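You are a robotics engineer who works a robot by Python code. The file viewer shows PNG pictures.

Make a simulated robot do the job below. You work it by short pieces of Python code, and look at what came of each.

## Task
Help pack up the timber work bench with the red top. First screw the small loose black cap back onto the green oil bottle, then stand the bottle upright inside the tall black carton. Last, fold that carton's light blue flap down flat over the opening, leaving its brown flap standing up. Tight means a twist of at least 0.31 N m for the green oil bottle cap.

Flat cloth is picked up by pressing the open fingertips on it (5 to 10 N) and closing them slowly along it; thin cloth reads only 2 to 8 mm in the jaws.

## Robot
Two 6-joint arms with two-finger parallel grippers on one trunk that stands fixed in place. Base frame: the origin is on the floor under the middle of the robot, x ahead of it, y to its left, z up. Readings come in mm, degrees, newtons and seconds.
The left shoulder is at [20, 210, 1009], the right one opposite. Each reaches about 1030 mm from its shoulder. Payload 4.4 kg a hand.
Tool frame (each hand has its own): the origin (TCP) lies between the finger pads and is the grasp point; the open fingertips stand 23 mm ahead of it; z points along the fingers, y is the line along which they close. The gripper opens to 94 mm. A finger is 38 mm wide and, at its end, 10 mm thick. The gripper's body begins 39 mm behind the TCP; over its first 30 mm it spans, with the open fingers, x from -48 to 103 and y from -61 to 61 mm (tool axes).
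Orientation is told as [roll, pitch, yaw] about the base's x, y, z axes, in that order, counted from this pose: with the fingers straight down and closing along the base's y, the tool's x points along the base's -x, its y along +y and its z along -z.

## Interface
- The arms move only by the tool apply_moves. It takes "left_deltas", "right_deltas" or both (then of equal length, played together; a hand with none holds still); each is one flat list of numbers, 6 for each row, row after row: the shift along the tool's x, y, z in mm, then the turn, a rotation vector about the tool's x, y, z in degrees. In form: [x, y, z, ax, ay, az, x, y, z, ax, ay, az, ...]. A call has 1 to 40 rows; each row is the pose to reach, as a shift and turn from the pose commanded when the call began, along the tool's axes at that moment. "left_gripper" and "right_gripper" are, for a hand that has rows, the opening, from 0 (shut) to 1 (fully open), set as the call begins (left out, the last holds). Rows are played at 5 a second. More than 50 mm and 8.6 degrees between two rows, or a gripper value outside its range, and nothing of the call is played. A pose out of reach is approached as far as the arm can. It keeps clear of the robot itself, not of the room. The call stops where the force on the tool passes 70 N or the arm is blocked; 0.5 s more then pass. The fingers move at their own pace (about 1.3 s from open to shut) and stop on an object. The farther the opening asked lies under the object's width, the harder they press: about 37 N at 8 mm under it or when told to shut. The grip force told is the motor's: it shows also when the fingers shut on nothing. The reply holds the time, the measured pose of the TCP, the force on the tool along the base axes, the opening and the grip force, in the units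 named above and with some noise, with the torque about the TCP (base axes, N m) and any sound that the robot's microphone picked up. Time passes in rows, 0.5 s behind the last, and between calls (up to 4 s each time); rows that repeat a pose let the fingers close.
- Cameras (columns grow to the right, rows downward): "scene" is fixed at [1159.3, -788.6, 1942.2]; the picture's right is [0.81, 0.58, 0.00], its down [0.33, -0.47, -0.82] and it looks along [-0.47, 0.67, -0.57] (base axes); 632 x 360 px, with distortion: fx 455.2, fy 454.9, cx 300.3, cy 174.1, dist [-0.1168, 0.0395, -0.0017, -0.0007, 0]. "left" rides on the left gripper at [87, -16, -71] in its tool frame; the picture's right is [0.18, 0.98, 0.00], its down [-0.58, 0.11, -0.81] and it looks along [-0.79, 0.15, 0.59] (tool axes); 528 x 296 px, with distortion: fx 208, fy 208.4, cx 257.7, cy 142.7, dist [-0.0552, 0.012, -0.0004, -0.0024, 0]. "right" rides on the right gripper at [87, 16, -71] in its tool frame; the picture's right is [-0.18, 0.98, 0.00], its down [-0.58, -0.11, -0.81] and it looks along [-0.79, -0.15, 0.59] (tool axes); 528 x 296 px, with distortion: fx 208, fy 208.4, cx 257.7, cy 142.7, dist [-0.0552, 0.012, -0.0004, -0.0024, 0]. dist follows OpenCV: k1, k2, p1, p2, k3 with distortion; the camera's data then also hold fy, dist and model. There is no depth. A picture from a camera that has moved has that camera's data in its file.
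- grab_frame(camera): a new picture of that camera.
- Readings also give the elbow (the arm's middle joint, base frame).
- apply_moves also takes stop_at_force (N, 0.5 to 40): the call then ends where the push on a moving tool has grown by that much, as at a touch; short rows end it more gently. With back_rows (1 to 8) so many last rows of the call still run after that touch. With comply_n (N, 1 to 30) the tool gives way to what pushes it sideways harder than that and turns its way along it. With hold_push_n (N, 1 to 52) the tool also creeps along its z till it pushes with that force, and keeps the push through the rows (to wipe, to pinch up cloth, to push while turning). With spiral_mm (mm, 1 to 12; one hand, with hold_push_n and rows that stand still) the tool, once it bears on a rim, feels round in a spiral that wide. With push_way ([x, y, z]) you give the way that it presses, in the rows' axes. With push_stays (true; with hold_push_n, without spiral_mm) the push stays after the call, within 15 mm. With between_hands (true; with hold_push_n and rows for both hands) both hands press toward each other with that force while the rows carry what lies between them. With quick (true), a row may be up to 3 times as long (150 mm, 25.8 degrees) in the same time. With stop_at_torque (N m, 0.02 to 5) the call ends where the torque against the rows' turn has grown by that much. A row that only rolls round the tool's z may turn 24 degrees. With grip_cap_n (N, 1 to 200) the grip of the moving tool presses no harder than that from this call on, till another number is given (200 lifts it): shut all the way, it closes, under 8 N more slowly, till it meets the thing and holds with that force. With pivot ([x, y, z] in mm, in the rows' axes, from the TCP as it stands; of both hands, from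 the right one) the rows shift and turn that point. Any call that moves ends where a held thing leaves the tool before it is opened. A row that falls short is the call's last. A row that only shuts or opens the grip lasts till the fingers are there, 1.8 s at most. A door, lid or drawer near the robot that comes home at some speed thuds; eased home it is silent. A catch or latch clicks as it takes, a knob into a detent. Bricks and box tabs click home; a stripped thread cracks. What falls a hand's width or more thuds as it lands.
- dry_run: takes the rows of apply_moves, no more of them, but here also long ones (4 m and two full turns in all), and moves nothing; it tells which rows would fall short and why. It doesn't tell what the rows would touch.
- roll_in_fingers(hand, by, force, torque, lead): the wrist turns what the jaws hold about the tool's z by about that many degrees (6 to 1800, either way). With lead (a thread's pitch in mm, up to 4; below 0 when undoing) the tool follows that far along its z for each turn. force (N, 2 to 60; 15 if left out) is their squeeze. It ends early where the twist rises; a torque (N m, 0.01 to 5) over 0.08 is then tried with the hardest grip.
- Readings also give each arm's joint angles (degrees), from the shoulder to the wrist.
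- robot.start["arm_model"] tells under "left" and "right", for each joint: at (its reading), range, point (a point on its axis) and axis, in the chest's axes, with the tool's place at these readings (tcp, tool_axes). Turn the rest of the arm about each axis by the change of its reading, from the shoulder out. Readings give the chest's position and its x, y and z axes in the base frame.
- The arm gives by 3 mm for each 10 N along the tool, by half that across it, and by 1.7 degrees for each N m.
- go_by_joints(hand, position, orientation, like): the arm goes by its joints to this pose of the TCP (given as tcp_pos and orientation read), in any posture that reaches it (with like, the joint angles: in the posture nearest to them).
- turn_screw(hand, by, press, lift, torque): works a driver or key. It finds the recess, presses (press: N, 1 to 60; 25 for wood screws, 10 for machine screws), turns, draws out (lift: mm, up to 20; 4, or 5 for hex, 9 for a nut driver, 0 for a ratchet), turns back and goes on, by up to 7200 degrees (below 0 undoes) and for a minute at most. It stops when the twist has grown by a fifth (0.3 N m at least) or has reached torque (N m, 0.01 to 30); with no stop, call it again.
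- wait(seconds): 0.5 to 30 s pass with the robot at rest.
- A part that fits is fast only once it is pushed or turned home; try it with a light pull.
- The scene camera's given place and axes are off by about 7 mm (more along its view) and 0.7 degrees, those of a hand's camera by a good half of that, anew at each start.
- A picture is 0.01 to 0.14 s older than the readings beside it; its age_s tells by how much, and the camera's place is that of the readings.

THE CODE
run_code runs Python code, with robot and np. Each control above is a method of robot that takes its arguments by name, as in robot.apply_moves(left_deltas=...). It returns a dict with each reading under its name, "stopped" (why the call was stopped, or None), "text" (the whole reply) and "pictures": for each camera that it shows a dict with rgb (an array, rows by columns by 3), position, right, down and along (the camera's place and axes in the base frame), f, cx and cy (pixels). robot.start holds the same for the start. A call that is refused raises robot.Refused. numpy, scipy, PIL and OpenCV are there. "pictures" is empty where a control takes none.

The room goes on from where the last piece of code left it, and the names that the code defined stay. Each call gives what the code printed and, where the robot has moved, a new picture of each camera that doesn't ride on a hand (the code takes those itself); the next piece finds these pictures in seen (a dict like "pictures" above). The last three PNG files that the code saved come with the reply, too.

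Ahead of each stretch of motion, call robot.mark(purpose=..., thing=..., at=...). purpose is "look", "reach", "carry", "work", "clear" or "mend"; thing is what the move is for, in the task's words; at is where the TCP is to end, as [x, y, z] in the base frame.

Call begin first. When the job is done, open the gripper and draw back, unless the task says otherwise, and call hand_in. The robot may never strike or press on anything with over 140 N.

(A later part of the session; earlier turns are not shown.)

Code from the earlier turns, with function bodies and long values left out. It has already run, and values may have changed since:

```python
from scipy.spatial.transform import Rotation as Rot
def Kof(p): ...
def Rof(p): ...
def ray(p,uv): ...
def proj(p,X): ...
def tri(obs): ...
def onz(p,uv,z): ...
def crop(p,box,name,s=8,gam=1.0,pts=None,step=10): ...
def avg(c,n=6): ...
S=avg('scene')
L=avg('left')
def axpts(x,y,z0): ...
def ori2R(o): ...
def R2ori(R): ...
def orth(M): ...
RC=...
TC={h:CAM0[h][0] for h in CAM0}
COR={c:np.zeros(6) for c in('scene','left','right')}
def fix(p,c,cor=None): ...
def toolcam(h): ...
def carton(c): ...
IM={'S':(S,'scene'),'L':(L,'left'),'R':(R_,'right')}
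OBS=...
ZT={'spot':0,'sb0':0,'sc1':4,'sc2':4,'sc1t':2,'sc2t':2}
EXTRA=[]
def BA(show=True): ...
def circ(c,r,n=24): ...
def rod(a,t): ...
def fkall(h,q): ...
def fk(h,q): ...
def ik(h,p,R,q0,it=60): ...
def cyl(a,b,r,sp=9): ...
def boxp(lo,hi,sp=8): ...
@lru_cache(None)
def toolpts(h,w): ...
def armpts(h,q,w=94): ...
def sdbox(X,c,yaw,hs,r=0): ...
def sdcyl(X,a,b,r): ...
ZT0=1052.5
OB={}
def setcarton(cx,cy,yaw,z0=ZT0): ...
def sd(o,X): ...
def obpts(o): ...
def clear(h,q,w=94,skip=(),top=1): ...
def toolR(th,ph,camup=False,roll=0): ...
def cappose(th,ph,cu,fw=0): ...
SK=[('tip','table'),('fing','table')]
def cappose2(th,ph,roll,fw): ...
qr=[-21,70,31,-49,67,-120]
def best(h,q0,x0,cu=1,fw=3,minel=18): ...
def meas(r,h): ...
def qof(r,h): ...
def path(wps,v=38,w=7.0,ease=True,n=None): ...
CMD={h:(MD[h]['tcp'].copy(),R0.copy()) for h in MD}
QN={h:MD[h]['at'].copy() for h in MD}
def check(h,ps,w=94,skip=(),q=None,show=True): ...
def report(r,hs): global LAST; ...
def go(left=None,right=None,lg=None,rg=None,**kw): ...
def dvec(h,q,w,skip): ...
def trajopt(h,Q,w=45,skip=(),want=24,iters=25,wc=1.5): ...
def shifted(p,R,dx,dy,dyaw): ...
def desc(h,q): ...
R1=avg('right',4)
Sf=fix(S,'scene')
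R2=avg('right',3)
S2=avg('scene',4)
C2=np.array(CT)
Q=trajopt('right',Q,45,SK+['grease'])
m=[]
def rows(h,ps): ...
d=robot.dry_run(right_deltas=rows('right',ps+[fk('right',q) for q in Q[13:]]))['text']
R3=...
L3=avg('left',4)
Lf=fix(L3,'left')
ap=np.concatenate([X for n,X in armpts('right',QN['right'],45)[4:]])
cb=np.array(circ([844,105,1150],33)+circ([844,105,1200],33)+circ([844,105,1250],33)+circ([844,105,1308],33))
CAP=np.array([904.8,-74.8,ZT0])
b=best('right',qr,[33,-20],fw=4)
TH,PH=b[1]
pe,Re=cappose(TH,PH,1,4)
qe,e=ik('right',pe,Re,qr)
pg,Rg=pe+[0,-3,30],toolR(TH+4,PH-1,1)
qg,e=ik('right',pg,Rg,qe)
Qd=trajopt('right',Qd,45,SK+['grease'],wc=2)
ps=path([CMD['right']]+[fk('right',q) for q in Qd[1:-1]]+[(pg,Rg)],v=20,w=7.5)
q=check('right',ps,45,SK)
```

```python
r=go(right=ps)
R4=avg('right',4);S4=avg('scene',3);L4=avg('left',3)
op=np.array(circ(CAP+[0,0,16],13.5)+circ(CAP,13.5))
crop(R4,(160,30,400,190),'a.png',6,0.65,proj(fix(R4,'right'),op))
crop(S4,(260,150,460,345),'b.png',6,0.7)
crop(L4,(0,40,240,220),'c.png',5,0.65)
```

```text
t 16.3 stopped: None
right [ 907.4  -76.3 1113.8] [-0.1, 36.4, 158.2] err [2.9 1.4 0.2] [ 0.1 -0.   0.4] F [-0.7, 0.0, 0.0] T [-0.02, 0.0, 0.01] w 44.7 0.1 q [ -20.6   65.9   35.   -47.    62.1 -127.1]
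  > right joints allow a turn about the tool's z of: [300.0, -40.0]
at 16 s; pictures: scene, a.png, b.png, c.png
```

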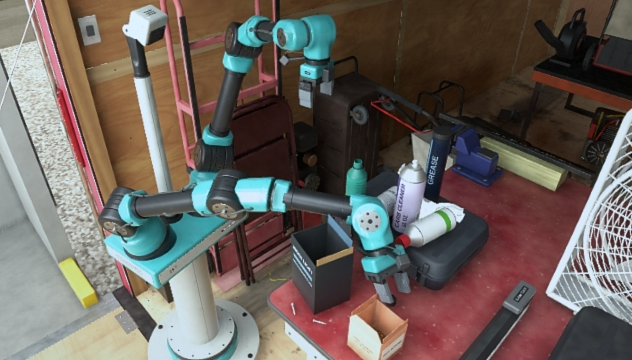

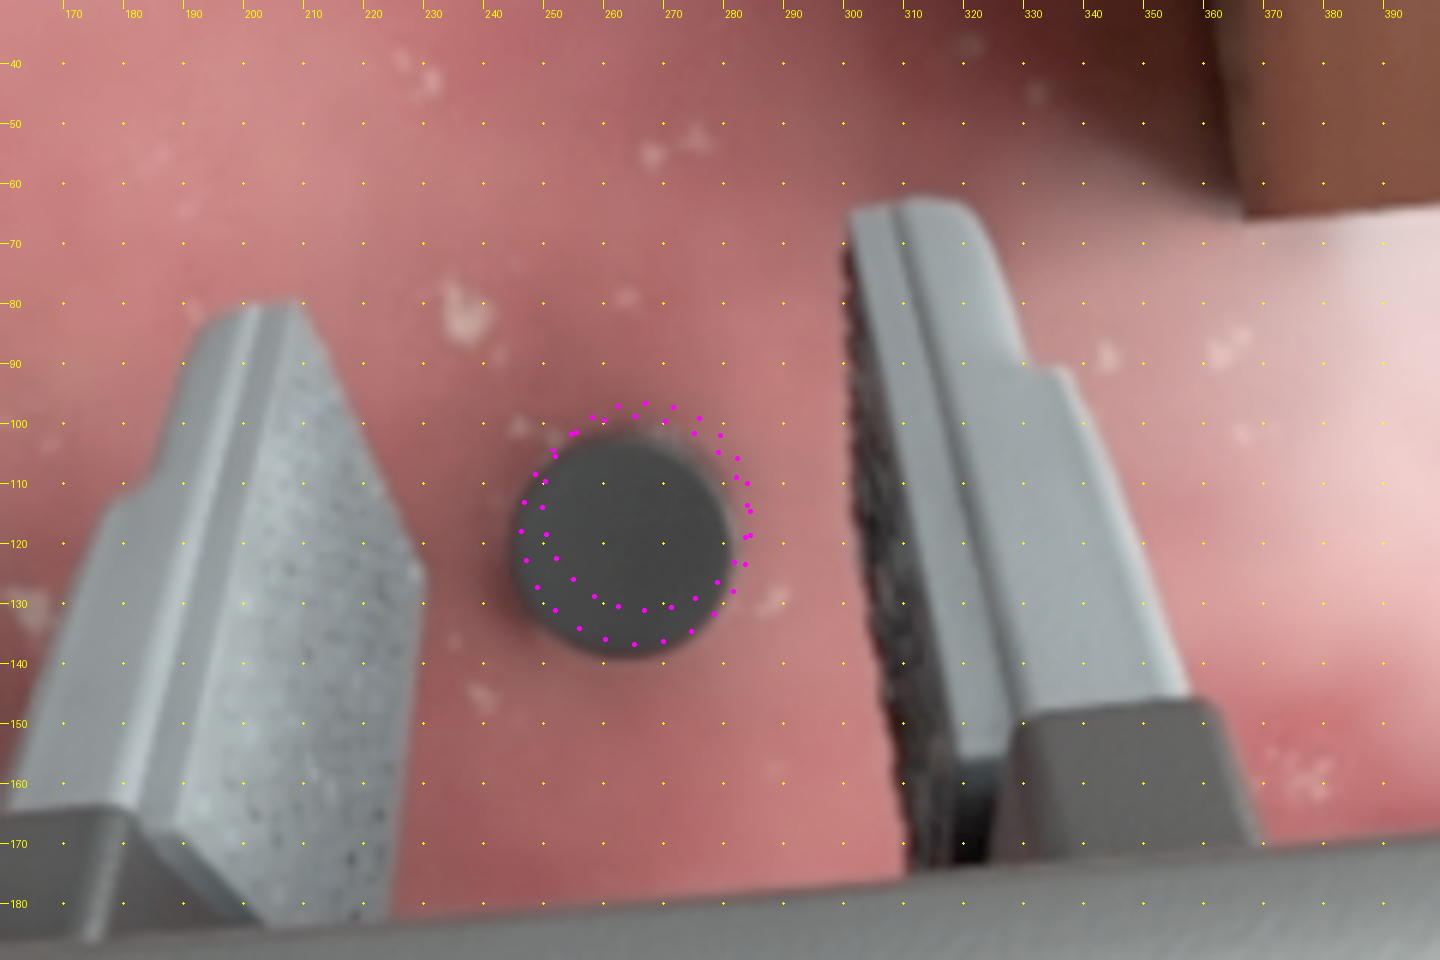

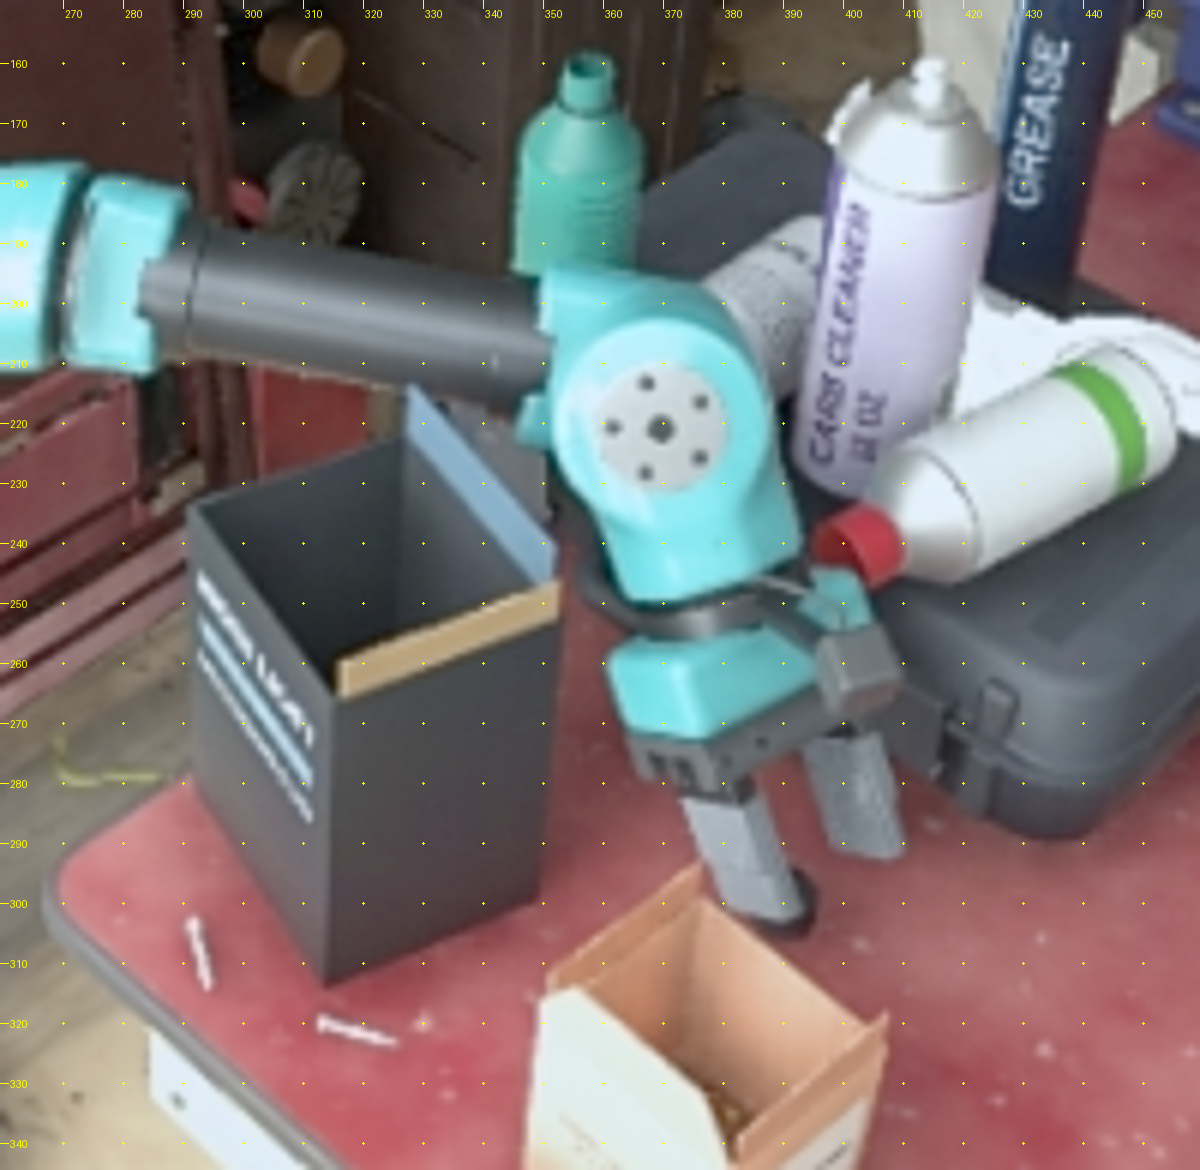

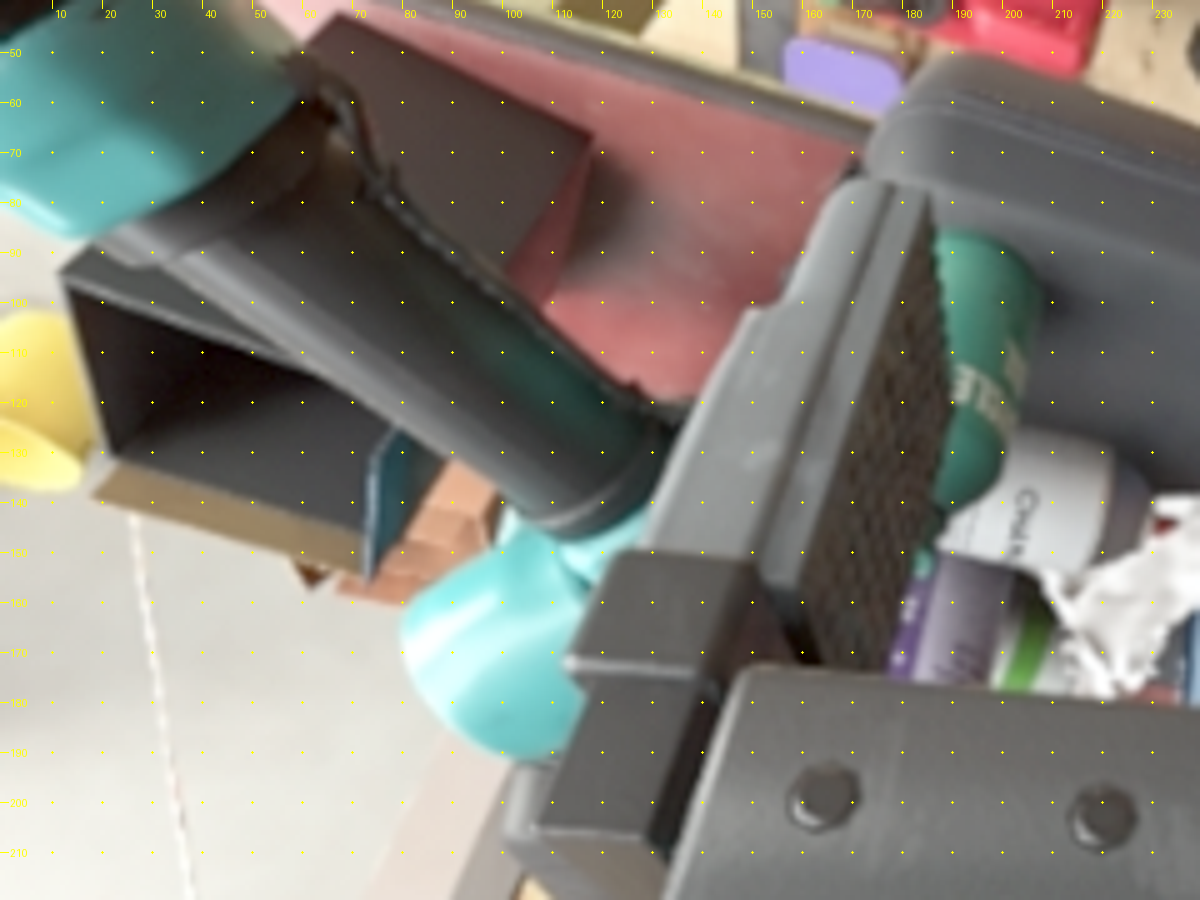

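```python
R4f,R3f=fix(R4,'right'),fix(R3,'right')
sp4=[(237,82.5),(268.2,55.2),(231.3,42.7),(344,88.7),(289,129),(378,159.5),(164,131.5),(363,88.5),(366.5,66.5)]
X=[onz(R4f,uv,ZT0) for uv in sp4];print(np.array(X),proj(R3f,X).round(1),proj(Sf,X).round(1))
print('cap',onz(R4f,(262.8,120.6),ZT0+15.5),np.linalg.norm(onz(R4f,(244.3,120.6),ZT0+15.5)-onz(R4f,(281.5,120.6),ZT0+15.5)))
crop(R3,(250,30,480,170),'a.png',7,0.9,proj(R3f,X))
crop(S2,(350,270,460,345),'b.png',12,0.9,proj(Sf,X))
def tcpfrom(p,h):
    R=Rof(p)@RC[h].T;return p['position']-R@TC[h],R
print(tcpfrom(R4,'right')[0],tcpfrom(R3,'right')[0],tcpfrom(R2,'right')[0],tcpfrom(R1,'right')[0])
```

```text
[[ 937.   -67.  1052.5]
 [ 941.7  -96.9 1052.5]
 [ 962.8  -78.2 1052.5]
 [ 893.9 -133.3 1052.5]
 [ 886.4  -84.2 1052.5]
 [ 830.6 -134.5 1052.5]
 [ 935.2    9.3 1052.5]
 [ 887.4 -145.1 1052.5]
 [ 900.2 -153.1 1052.5]] [[333.3 122.6]
 [343.6 102.5]
 [323.8 105.5]
 [395.1  98.7]
 [372.6 135.5]
 [449.8 131.1]
 [305.3 162.8]
 [407.6  92.9]
 [402.3  80.8]] [[402.4 306.3]
 [398.7 315.3]
 [410.1 314.1]
 [373.9 316.3]
 [380.8 301.6]
 [350.8 304.6]
 [414.8 286.4]
 [369.1 318.3]
 [372.2 323.1]]
cap [ 904.3  -72.4 1068. ] 26.496792258686746
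[ 906.25822764  -77.09970751 1114.02583417] [ 904.3325201   -95.68200015 1262.30365897] [ 717.17137257 -182.37373572 1214.41935136] [ 733.30765396 -146.51129782 1262.77867698]
at 16 s; pictures: a.png, b.png
```

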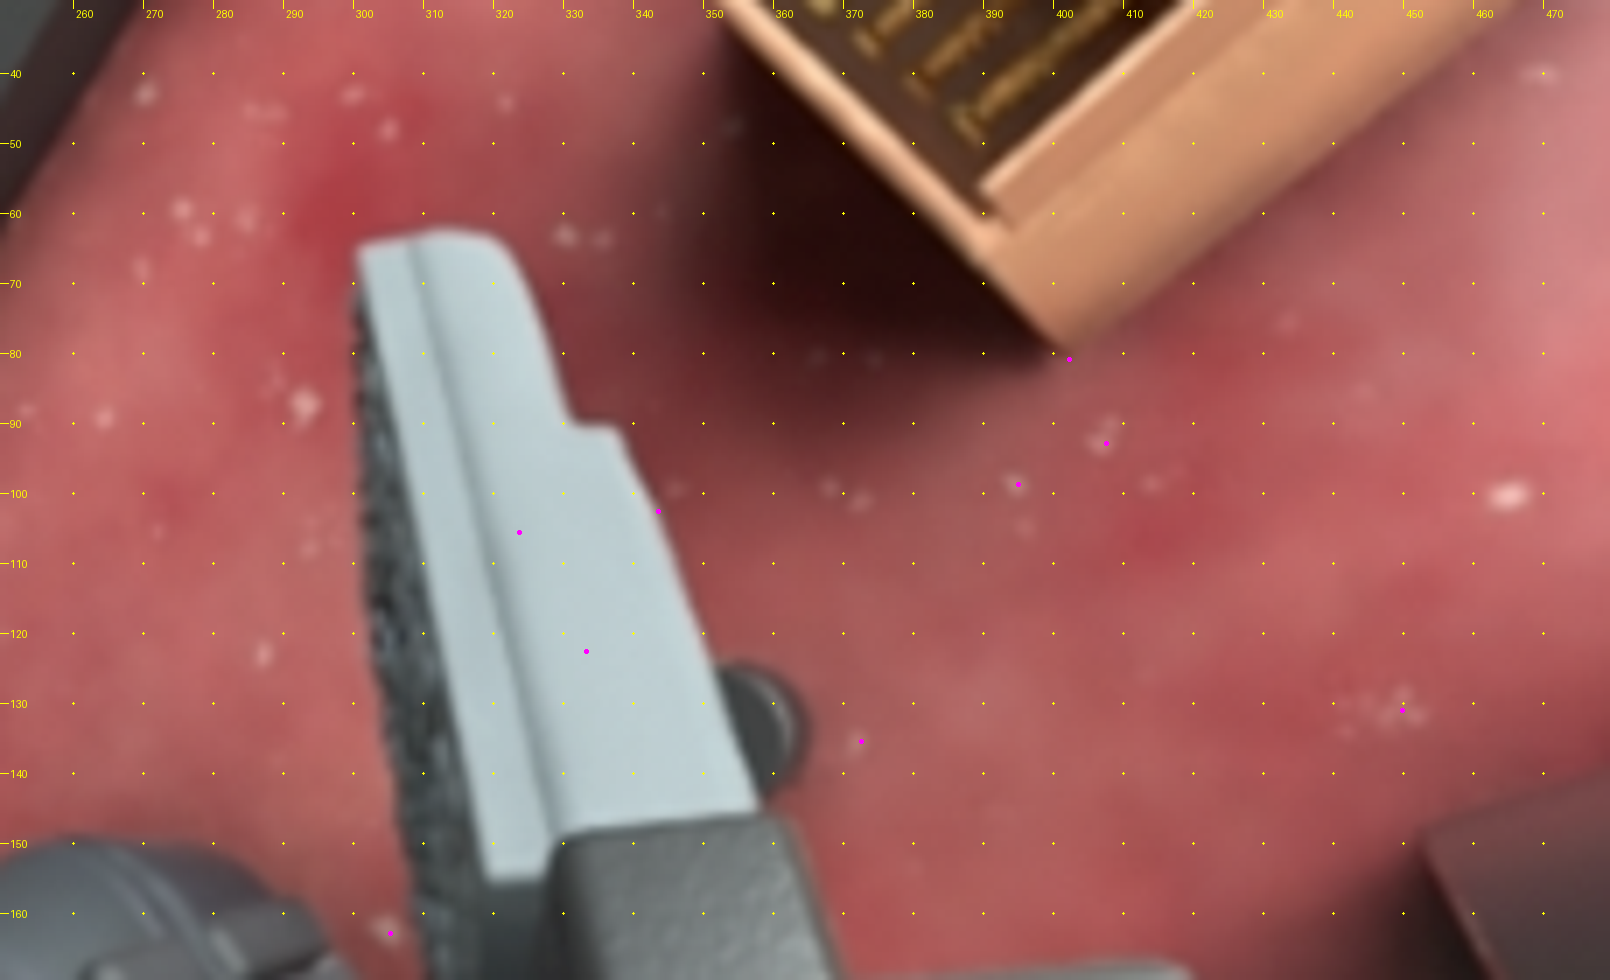

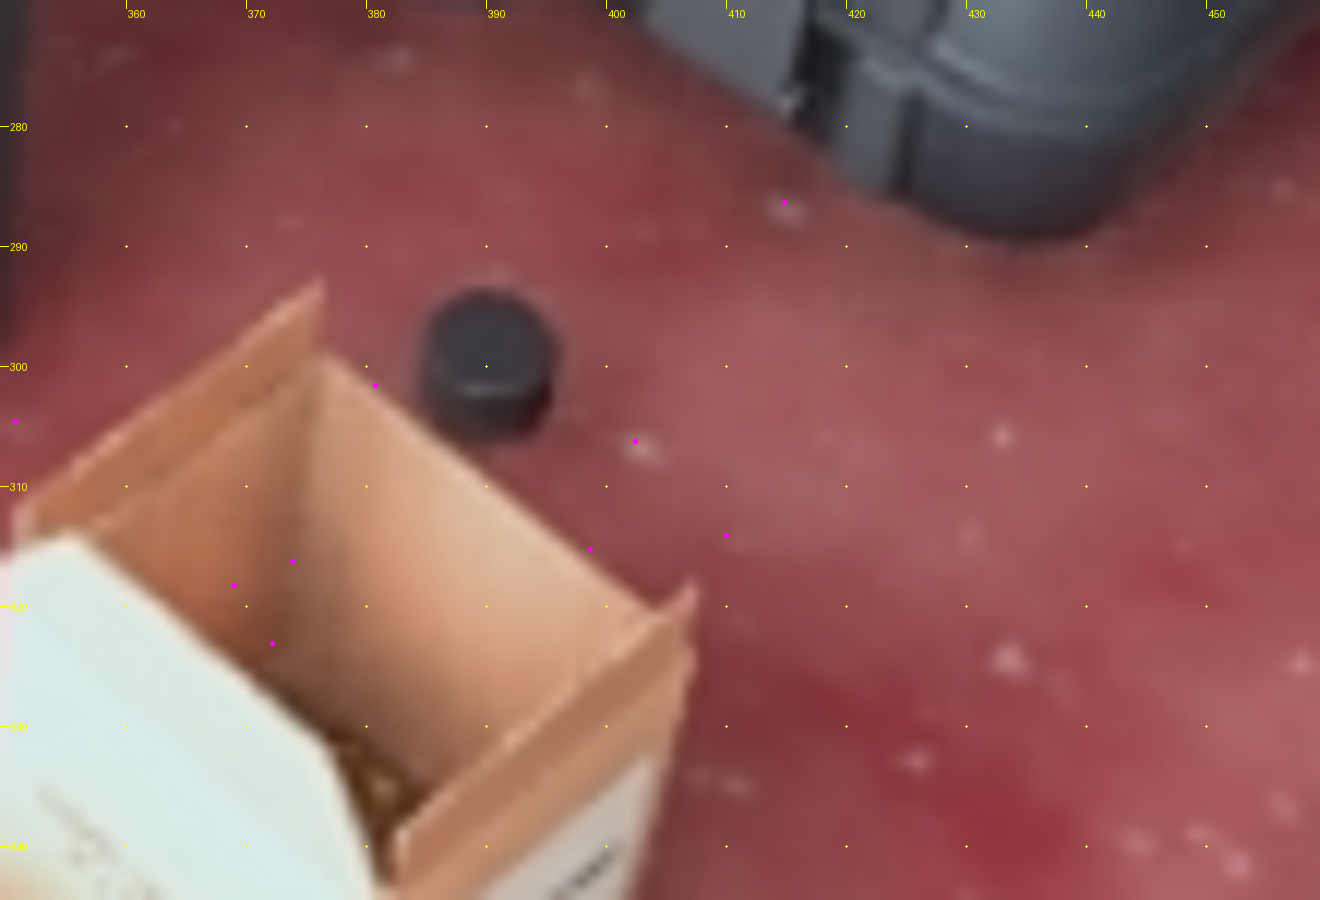

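```python
IM['R3']=(R3,'right');IM['R4']=(R4,'right')
OBS['spot'].append(('R3',(465,100.3)))
new={'mA':[('R4',(237,82.5)),('S',(402.9,306.9))],'mG':[('R4',(164,131.5)),('S',(415,286.9)),('R3',(304.7,162.3))],
'mD':[('R4',(344,88.7)),('R3',(394.7,98.7))],'mE':[('R4',(289,129)),('R3',(372.2,135.6))],'mF':[('R4',(378,159.5)),('R3',(450,131))],'mH':[('R4',(363,88.5)),('R3',(406.9,92.8))],
'mI':[('R3',(293.2,87.3)),('S',(433.6,324.4))],'mJ':[('R3',(287.2,123)),('S',(433,305.8))],'mK':[('R3',(264.6,89.3)),('S',(457.8,324.8))]}
OBS.update(new);ZT.update({k:0 for k in new})
PT,CT=BA(False);print(COR,CT,PT['neck'],[PT[k][2].round(1) for k in new])
Sf=fix(S,'scene');R4f=fix(R4,'right');ZT0=float(np.mean([PT[k][2] for k in new]))
CAP=np.r_[onz(R4f,(262.8,120.6),ZT0+15.5)[:2],ZT0];print(CAP)
pe,Re=cappose(TH,PH,1,4);pe=pe+[-.5,0,0.3];print(pe)
ps=path([CMD['right'],(pe,Re)],v=8);check('right',ps[-1:],45,SK)
assert abs(ZT0-1052.5)<2.5
r=go(right=ps,stop_at_force=4)
R5=avg('right',4);L5=avg('left',2)
op=np.array(circ(CAP+[0,0,15.5],13.2)+circ(CAP,13.2))
crop(R5,(160,30,400,190),'a.png',6,0.65,proj(fix(R5,'right'),op))
crop(L5,(0,40,240,220),'c.png',5,0.65)
```

```text
res f1 L [0.2 1.3]
  res spot S [14.6  0. ]
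  res spot R [10.8  1.1]
  res spot R1 [26.  -0.3]
  res spot R3 [ 4.4 -0.7]
left 2.2
right 2.4
{'scene': array([-0.41209084, -0.60671107,  1.40870588,  0.25990158, -0.57268537,
        0.03775974]), 'left': array([-3.87583287, -3.77926161, -5.88994505,  0.06511588, -0.18262655,
        0.03622614]), 'right': array([-9.05764647e-01,  8.67278394e-02,  1.04595653e+01, -1.08060552e-01,
       -9.38856552e-03, -1.21436996e-01])} [ 755.51886354 -101.82566783  -11.43542432  117.65313266   98.69415335
 1050.4871518  1215.29329338] [ 682.64299533  124.4063293  1279.20535526] [np.float64(1050.6), np.float64(1050.9), np.float64(1050.1), np.float64(1050.1), np.float64(1050.0), np.float64(1050.5), np.float64(1050.9), np.float64(1050.5), np.float64(1050.5)]
[ 904.4         -72.6        1050.45434726]
[ 903.63710704  -72.49855805 1081.85459865]
[ 904.  -72. 1082.] [ -20.   67.   35.  -44.   63. -129.] 0.0 [(10.5, 'w0', 'case'), (12.3, 'body', 'red')]
t 18.6 stopped: stopped in row 7 (right hand): the force on the tool changed by as much as was asked; the commanded pose now lies on the row's line, as far along as the tool got
right [ 904.8  -72.8 1083. ] [0.0, 32.7, 158.7] err [0. 0. 0.] [0. 0. 0.] F [-0.5, 0.5, 1.0] T [0.0, -0.01, 0.0] w 44.7 0.1 q [ -20.1   67.    35.7  -44.1   62.6 -128.3]
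  > right joints allow a turn about the tool's z of: [300.0, -40.0]
  > stopped in row 7 (right hand): the force on the tool changed by as much as was asked; the commanded pose now lies on the row's line, as far along as the tool got
at 19 s; pictures: scene, a.png, c.png
```

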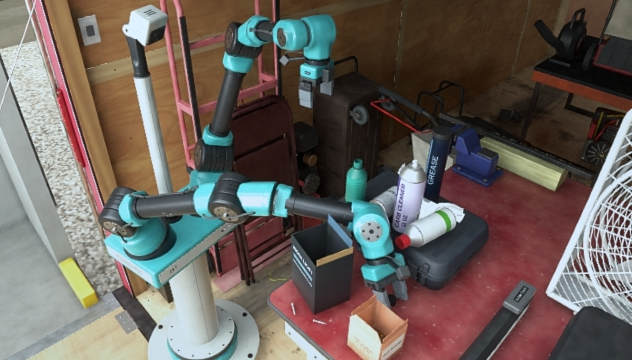

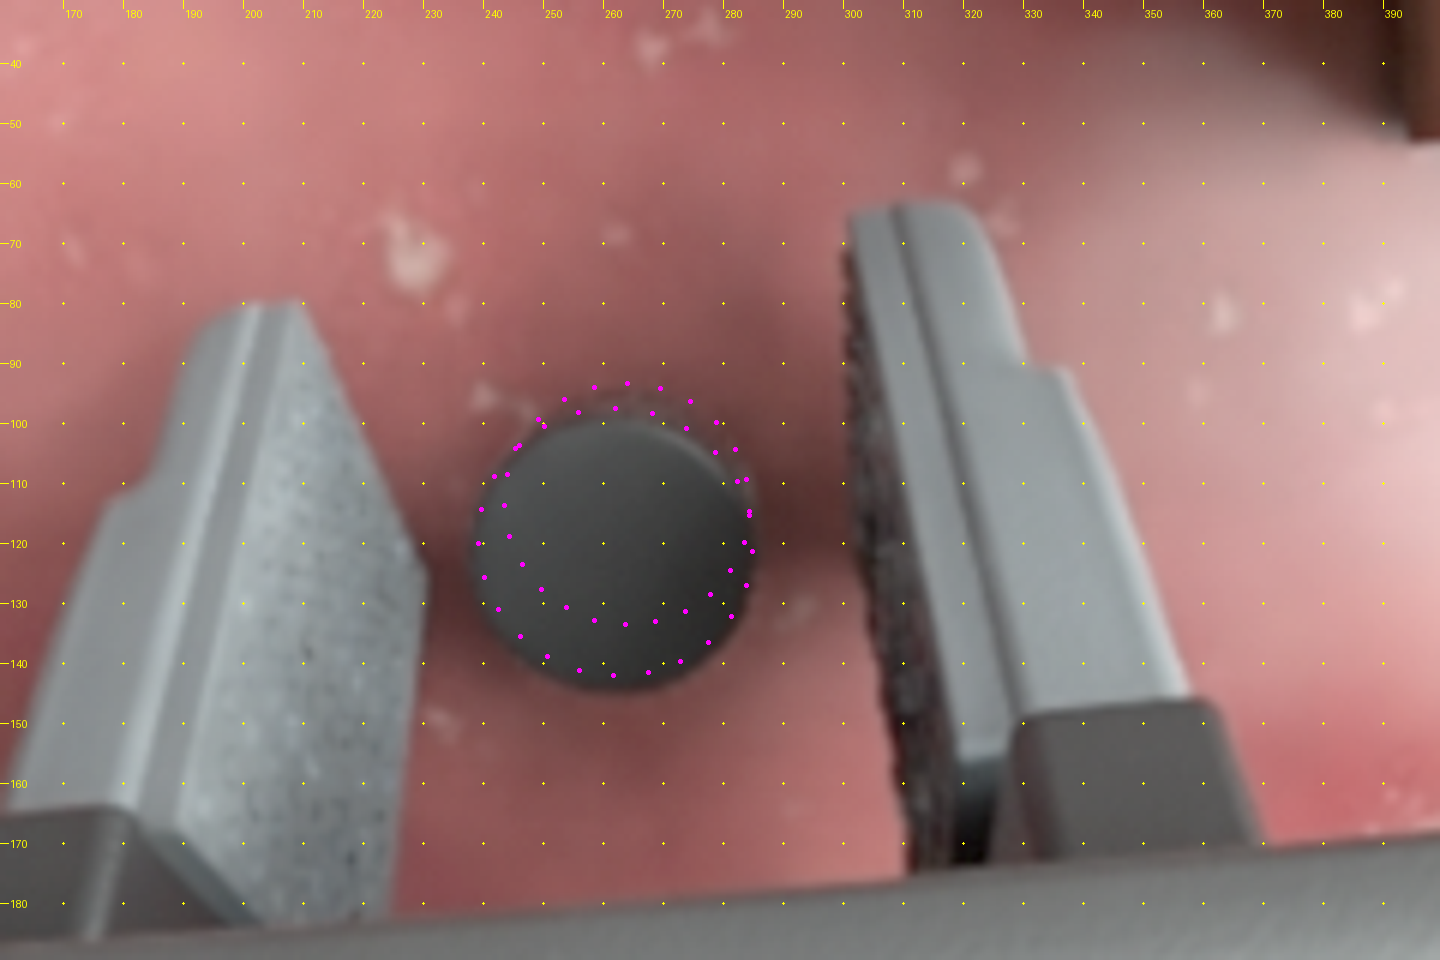

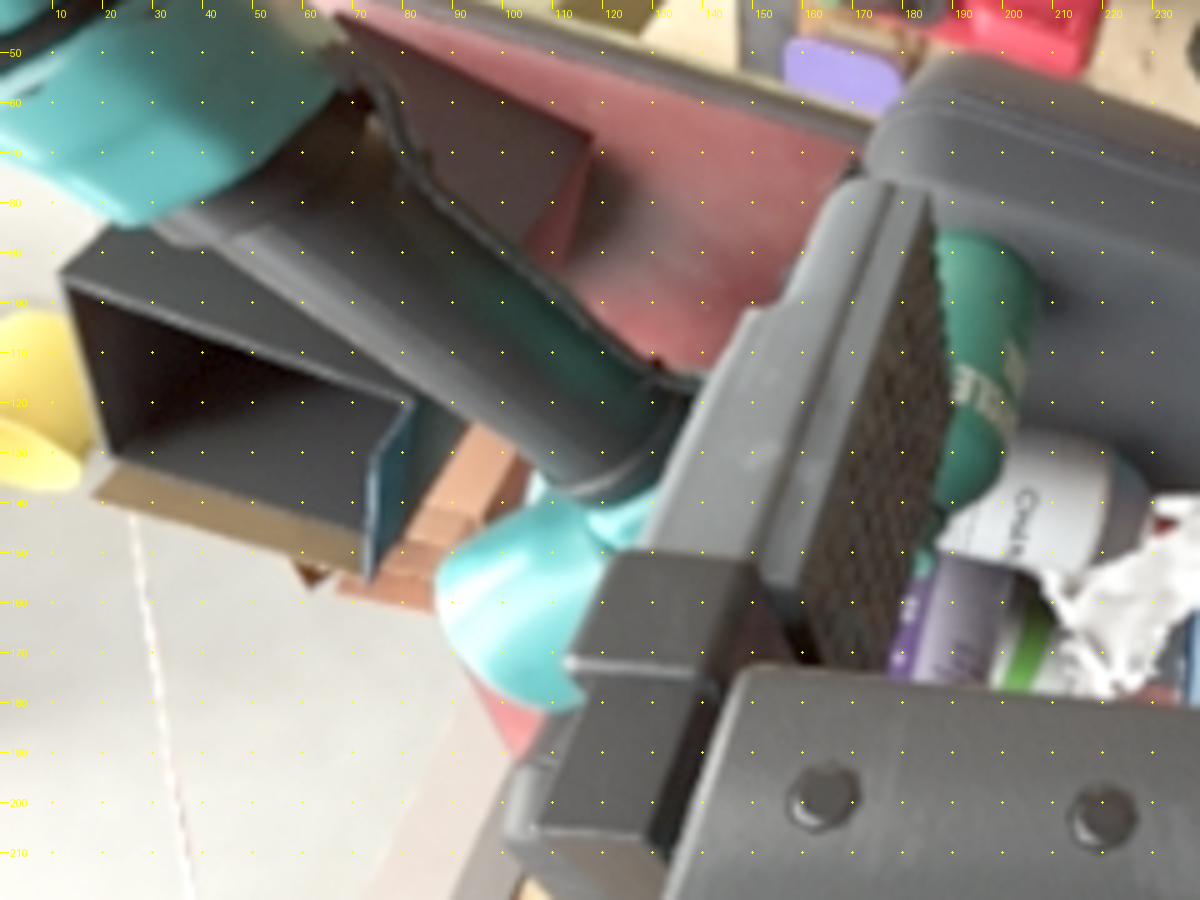

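```python
OBS['spot']=OBS['spot'][:-1]
IM['R5']=(R5,'right')
for k,uv in{'mA':(229,73.3),'mD':(363.3,82),'mH':(386.8,82)}.items(): OBS[k].append(('R5',uv))
EXTRA[:]=[lambda x,Pt:(x[23]-1053.3)/.7]
PT,CT=BA(False);print(COR,CT,PT['neck'],[PT[k][2].round(1) for k in new])
Sf=fix(S,'scene');ZT0=1053.2
r=go(right=[(CMD['right'][0]+[0,0,.6],CMD['right'][1])]*4,rg=0,grip_cap_n=25)
R6=avg('right',4)
CAP=np.r_[onz(fix(R5,'right'),(261.8,121.7),ZT0+15)[:2],ZT0];print(CAP)
op=np.array(circ(CAP+[0,0,15],13.2)+circ(CAP,13.2))
crop(R6,(200,60,340,180),'a.png',8,0.65,proj(fix(R6,'right'),op))
```

```text
res f1 L [0.1 1.1]
left 2.4
right 1.7
{'scene': array([-4.12434715,  0.07351105,  4.7990256 ,  0.31670695, -0.42282559,
       -0.01282276]), 'left': array([-3.67366506e+00, -3.52625832e+00, -5.88347500e+00,  3.44367260e-03,
       -3.51788467e-01,  9.48900096e-03]), 'right': array([-0.50359295,  0.35699821, 10.66756418, -0.2202974 , -0.25987943,
       -0.05773659])} [ 755.01473777 -102.88436785  -11.49161508  117.34708299   98.47009216
 1053.20290878 1216.8210403 ] [ 682.70346634  121.97020698 1280.43695598] [np.float64(1052.9), np.float64(1053.6), np.float64(1053.0), np.float64(1053.1), np.float64(1052.4), np.float64(1053.2), np.float64(1053.2), np.float64(1053.1), np.float64(1052.8)]
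t 20.3 stopped: None
right [ 902.5  -71.9 1084.1] [0.0, 32.7, 158.7] err [-2.3  0.9  0.5] [0. 0. 0.] F [-0.2, -1.2, 1.0] T [-0.03, -0.04, 0.0] w 26.6 21.7 q [ -20.2   67.    35.5  -44.    62.7 -128.4]
  > right joints allow a turn about the tool's z of: [300.0, -40.0]
[ 904.   -72.4 1053.2]
at 20 s; pictures: scene, a.png
```

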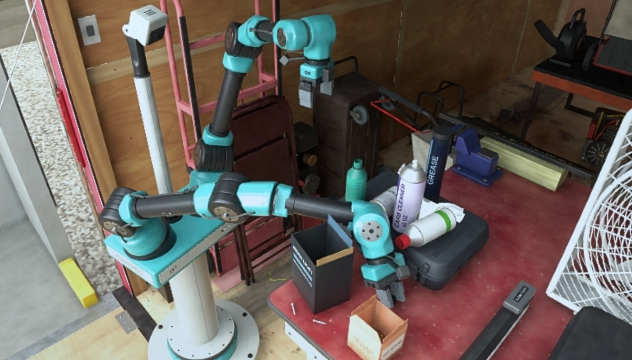

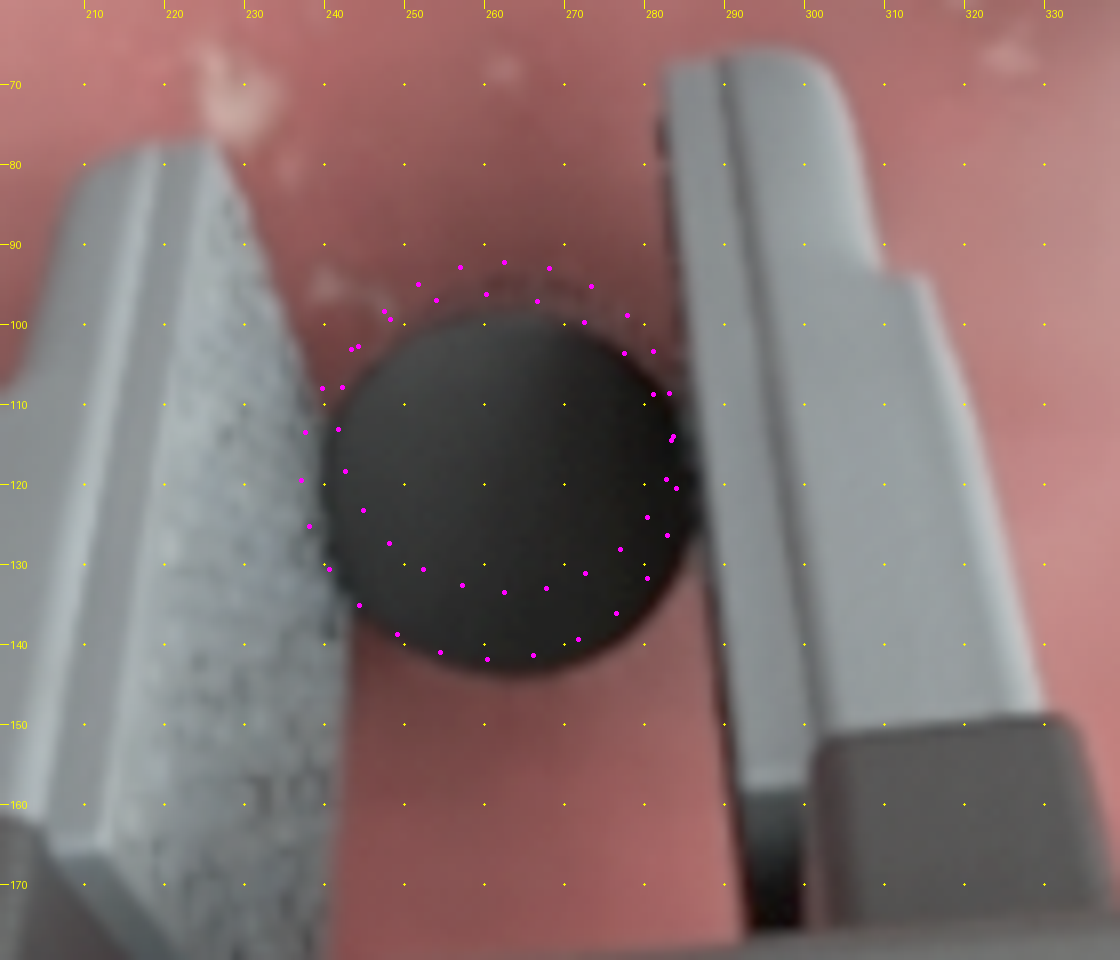

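```python
from scipy.spatial import cKDTree
CMD['right']=(np.array([903.7,-72.6,1083.7]),toolR(TH+.16,PH-.04,1))
tc=fix(toolcam('right'),'right');p0,Rc=CMD['right']
UP=Rc.T@np.array([0,0,1.])
o,d=ray(tc,(263.2,121.3));top=o+d*((ZT0+15-p0[2])-o@UP)/(d@UP);print('cap top in tool',top,'dist',np.linalg.norm(top-o),'by size',208*26.8/47.3)
CB=top-15*UP;CB[1]=0;print(CB)
print('rag',tri([(fix(L,'left'),(287,130)),(Sf,(403,163))]),onz(fix(L,'left'),(231,140),1190),onz(fix(L,'left'),(222,132),1190))
BX=np.array([682.8,122.]);M=np.array([600,45.])
def gap(ql,qr_,wl=60,wr=30):
    a=np.concatenate([x for n,x in armpts('left',ql,wl)]);b=np.concatenate([x for n,x in armpts('right',qr_,wr)])
    return cKDTree(a).query(b)[0].min().round(1)
for th,ph in[(80,-50),(80,-60),(80,-70),(88,-60)]:
    R=toolR(th,ph,1);p=np.r_[BX,1203]-3*R[:,2];q,e=ik('left',p,R,[-10,30,80,30,60,120]);q2,e2=ik('left',p+np.r_[M-BX,8],R,q)
    print(th,ph,q.round(0),e.round(1),clear('left',q,80,['bottle','neck'],3),q2.round(0))
for ph in(-20,0,20,30):
    q,e=ik('right',np.r_[M,1298],toolR(0,ph,1),[-30,20,60,-20,100,-130]);q2,e2=ik('right',np.r_[M,1305],toolR(32.6,ph,1),q);print(ph,q.round(0),q2.round(0))
```

```text
cap top in tool [-7.61550247  0.36051664 13.52763003] dist 117.28162232748767 by size 117.85200845665963
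[-15.68824014   0.          26.1700549 ]
rag (array([ 728.2,  325. , 1176.3]), [6.7, 6.7]) [ 760.1  202.1 1190. ] [ 735.7  181.5 1190. ]
80 -50 [-4. 24. 91. 81. 37. 67.] 0.0 [(17.9, 'tip', 'lying'), (18.8, 'body', 'case'), (31.3, 'tip', 'case')] [-12.  18. 105.  96.  30.  54.]
80 -60 [-4. 26. 87. 73. 48. 72.] 0.0 [(13.7, 'tip', 'lying'), (15.7, 'body', 'case'), (25.7, 'fing', 'lying')] [-11.  19. 101.  83.  39.  63.]
80 -70 [-3. 29. 81. 68. 59. 75.] 0.0 [(11.1, 'tip', 'lying'), (14.6, 'body', 'case'), (19.5, 'fing', 'lying')] [-11.  22.  96.  75.  49.  68.]
88 -60 [-1. 27. 88. 84. 53. 62.] 0.0 [(7.6, 'body', 'case'), (12.3, 'tip', 'lying'), (24.0, 'fing', 'lying')] [ -8.  21. 103.  95.  46.  51.]
-20 [ -40.   39.   58.  -15.   96. -120.] [ -45.   30.   84.  -46.   71. -103.]
0 [ -40.   39.   58.  -15.   96. -140.] [ -44.   27.   87.  -42.   61. -123.]
20 [ -40.   39.   58.  -15.   96. -160.] [ -42.   25.   87.  -32.   53. -147.]
30 [ -40.   39.   58.  -15.   96. -170.] [ -41.   24.   86.  -25.   52. -162.]
at 20 s; pictures: none, as the robot has not moved
```

```python
OB['rag']=('c',[735,335,1175],[800,170,1190],25)
def holdpose(cb,ph,th=None):
    R=toolR(TH+.16 if th is None else th,ph,1);return np.array(cb)-R@CB,R
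pw,Rw=holdpose(np.r_[M+[12,-22],1335],15);qw,e=ik('right',pw,Rw,[-42,25,87,-32,53,-147])
q0,e=ik('right',*CMD['right'],QN['right'])
qx,e=ik('right',np.array([880,-70,1275.]),toolR(55,-18,1),q0)
Qo=np.r_[[q0],Qd[::-1][[0,2,4,6]],np.linspace(qx,qw,11)];Qo[:,5]=np.linspace(q0[5],qw[5],len(Qo))
Qo=trajopt('right',Qo,27,SK+['grease'],want=26,wc=2)
pr=path([CMD['right']]+[fk('right',q) for q in Qo[1:-1]]+[(pw,Rw)],v=24,w=7.5)
RL=toolR(80,-53,1);pL=np.r_[BX,1203]-3*RL[:,2];pLpre=pL-75*RL[:,2]+[0,0,8]
qLp,e=ik('left',pLpre,RL,[-4,24,91,81,37,67]);print(qLp,e)
Ql=trajopt('left',np.linspace(QN['left'],qLp,12),82,want=30)
wl=[CMD['left']]+[fk('left',q) for q in Ql[1:-1]]+[(pLpre,RL)]
pl=path(wl,v=30,w=7.5);print(len(pr),len(pl))
n=max(len(pr),len(pl));pl=path(wl,v=30,w=7.5,n=n);pr=path([CMD['right']]+[fk('right',q) for q in Qo[1:-1]]+[(pw,Rw)],v=24,w=7.5,n=n)
ql,qq=QN['left'],QN['right']
for a,b in zip(pl,pr):
    ql,e1=ik('left',*a,ql);qq,e2=ik('right',*b,qq)
    print(b[0].round(0),qq.round(0),clear('right',qq,27,SK),'|',a[0].round(0),ql.round(0),clear('left',ql,82),gap(ql,qq,82))
print(robot.dry_run(left_deltas=rows('left',pl),right_deltas=rows('right',pr))['text'])
```

```text
[ 0.40253104 17.35299416 94.65190527 75.15482697 44.98697923 70.60194217] 1.2796841775005341e-05
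24 22
[ 904.  -74. 1090.] [ -20.   67.   36.  -45.   62. -128.] (12.1, 'body', 'red') | [ 487.  215. 1388.] [-29.  11.  77. -17. 100.  28.] (186.9, 'tip', 'neck') 233.4
[ 905.  -79. 1107.] [ -20.   66.   37.  -48.   62. -127.] (14.2, 'body', 'red') | [ 495.  211. 1378.] [-28.  10.  79. -14.  96.  30.] (174.4, 'tip', 'neck') 220.3
[ 907.  -83. 1130.] [ -21.   64.   37.  -51.   61. -125.] (15.8, 'body', 'red') | [ 505.  205. 1364.] [-26.  10.  80. -11.  90.  33.] (157.5, 'tip', 'neck') 204.1
[ 909.  -83. 1153.] [ -21.   64.   37.  -54.   60. -123.] (15.4, 'body', 'red') | [ 514.  201. 1351.] [-25.   9.  82.  -7.  84.  36.] (141.7, 'tip', 'neck') 189.5
[ 912.  -83. 1177.] [ -22.   64.   35.  -56.   60. -121.] (15.6, 'body', 'red') | [ 524.  197. 1340.] [-23.   9.  84.  -4.  79.  38.] (126.9, 'tip', 'neck') 174.6
[ 913.  -82. 1200.] [ -22.   64.   33.  -59.   59. -119.] (23.8, 'body', 'blue') | [ 533.  193. 1329.] [-22.   9.  85.  -0.  74.  41.] (113.1, 'tip', 'neck') 162.0
[ 912.  -81. 1224.] [ -23.   63.   33.  -60.   59. -118.] (25.1, 'body', 'blue') | [ 541.  189. 1320.] [-20.   9.  86.   3.  70.  43.] (100.3, 'tip', 'neck') 153.2
[ 908.  -78. 1247.] [ -24.   62.   33.  -62.   58. -117.] (29.5, 'body', 'blue') | [ 549.  187. 1311.] [-19.   9.  87.   7.  66.  45.] (88.3, 'tip', 'neck') 146.7
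[ 899.  -74. 1269.] [ -24.   59.   36.  -63.   57. -115.] (36.1, 'body', 'blue') | [ 557.  184. 1303.] [-17.   9.  88.  11.  62.  47.] (77.5, 'tip', 'neck') 129.7
[ 887.  -69. 1289.] [ -25.   57.   39.  -63.   57. -115.] (47.5, 'body', 'blue') | [ 564.  182. 1295.] [-16.  10.  89.  15.  59.  49.] (67.6, 'tip', 'neck') 116.0
[ 872.  -62. 1305.] [ -26.   54.   43.  -62.   57. -116.] (61.2, 'body', 'carb') | [ 571.  181. 1288.] [-14.  10.  90.  19.  56.  51.] (59.3, 'tip', 'neck') 104.6
[ 853.  -56. 1318.] [ -28.   51.   47.  -61.   57. -117.] (62.6, 'body', 'carb') | [ 577.  180. 1282.] [-13.  10.  91.  24.  53.  53.] (52.4, 'tip', 'neck') 98.8
[ 833.  -48. 1328.] [ -29.   48.   51.  -59.   57. -119.] (64.3, 'body', 'carb') | [ 584.  179. 1275.] [-12.  11.  91.  28.  51.  55.] (47.9, 'tip', 'neck') 102.8
[ 812.  -41. 1336.] [ -30.   45.   55.  -57.   57. -121.] (67.9, 'body', 'carb') | [ 590.  178. 1270.] [-10.  11.  92.  33.  49.  57.] (44.4, 'tip', 'neck') 104.3
[ 790.  -34. 1341.] [ -31.   42.   58.  -55.   58. -124.] (76.1, 'body', 'carb') | [ 595.  178. 1264.] [-9. 12. 92. 37. 48. 58.] (40.6, 'tip', 'neck') 95.8
[ 768.  -26. 1346.] [ -33.   39.   61.  -52.   58. -127.] (83.2, 'tip', 'blue') | [ 601.  178. 1259.] [-8. 13. 92. 42. 47. 60.] (37.0, 'tip', 'neck') 92.6
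[ 746.  -19. 1350.] [ -34.   37.   64.  -49.   59. -130.] (84.8, 'tip', 'blue') | [ 606.  178. 1254.] [-7. 13. 93. 47. 46. 62.] (34.2, 'tip', 'neck') 89.8
[ 724.  -12. 1353.] [ -35.   35.   67.  -46.   60. -133.] (86.4, 'tip', 'blue') | [ 612.  179. 1248.] [-6. 14. 93. 51. 45. 63.] (32.5, 'tip', 'bottle') 95.9
[ 701.   -5. 1355.] [ -37.   33.   69.  -43.   60. -136.] (92.3, 'tip', 'blue') | [ 617.  179. 1244.] [-4. 14. 93. 56. 45. 65.] (30.5, 'tip', 'bottle') 107.9
[ 679.    2. 1358.] [ -38.   31.   71.  -40.   61. -139.] (94.8, 'tip', 'neck') | [ 622.  180. 1239.] [-3. 15. 94. 61. 44. 66.] (29.7, 'tip', 'bottle') 127.9
[ 656.    9. 1360.] [ -39.   29.   73.  -37.   62. -142.] (94.8, 'tip', 'neck') | [ 627.  181. 1234.] [-2. 16. 94. 66. 44. 68.] (30.1, 'tip', 'bottle') 144.1
[ 634.   16. 1363.] [ -41.   27.   75.  -34.   63. -145.] (98.4, 'tip', 'neck') | [ 632.  182. 1229.] [-1. 17. 94. 70. 45. 69.] (32.7, 'tip', 'bottle') 133.7
[ 618.   21. 1365.] [ -42.   26.   76.  -32.   63. -147.] (101.9, 'tip', 'neck') | [ 635.  183. 1226.] [ 0. 17. 95. 74. 45. 70.] (35.9, 'tip', 'bottle') 130.0
[ 611.   23. 1366.] [ -42.   26.   76.  -31.   63. -148.] (103.7, 'tip', 'neck') | [ 637.  183. 1225.] [ 0. 17. 95. 75. 45. 71.] (37.1, 'tip', 'bottle') 129.7
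every row is in reach
at 20 s; pictures: scene
```

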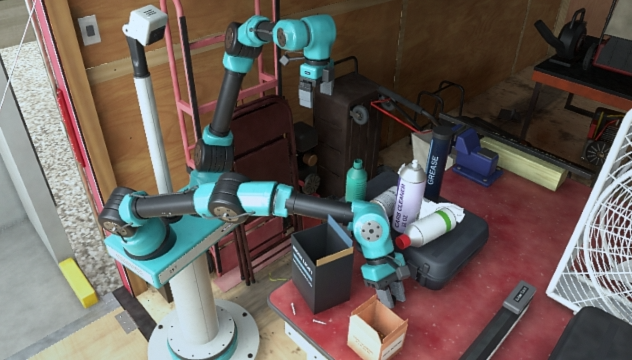

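```python
robot.mark(purpose='carry',thing='small loose black cap',at=pw.round(0).tolist())
r=go(left=pl,right=pr,lg=82)
L6=avg('left',4);R7=avg('right',4);S7=avg('scene',3)
nk=np.r_[BX,1280.4]
bp=circ(nk,11)+circ(nk-[0,0,17],12.5)+circ(nk-[0,0,43],28)+circ(nk-[0,0,126],28)
crop(L6,(60,0,460,230),'a.png',4,0.7,proj(fix(L6,'left'),bp),20)
crop(R7,(0,0,528,220),'b.png',3,0.65,None,20)
crop(S7,(220,60,460,345),'c.png',5,0.7,proj(Sf,list(carton(C2).values())))
```

```text
t 25.6 stopped: None
left [ 635.4  184.  1224.2] [0.1, 79.9, 127.4] err [-1.2  0.7 -0.3] [0.1 0.1 0.3] F [0.1, -0.2, -0.2] T [0.0, 0.02, 0.0] w 81.9 0.0 q [ 0.5 17.2 95.  75.4 44.7 70.3]
right [ 611.6   22.5 1366.3] [0.0, 32.6, -165.0] err [ 0.4 -0.3  0.8] [ 0. -0.  0.] F [-0.6, 0.5, -0.6] T [0.01, 0.04, -0.02] w 26.6 20.9 q [ -42.    25.7   76.   -31.4   63.6 -148. ]
  > left joints allow a turn about the tool's z of: [240.0, -100.0]
  > right joints allow a turn about the tool's z of: [320.0, -20.0]
at 26 s; pictures: scene, a.png, b.png, c.png
```

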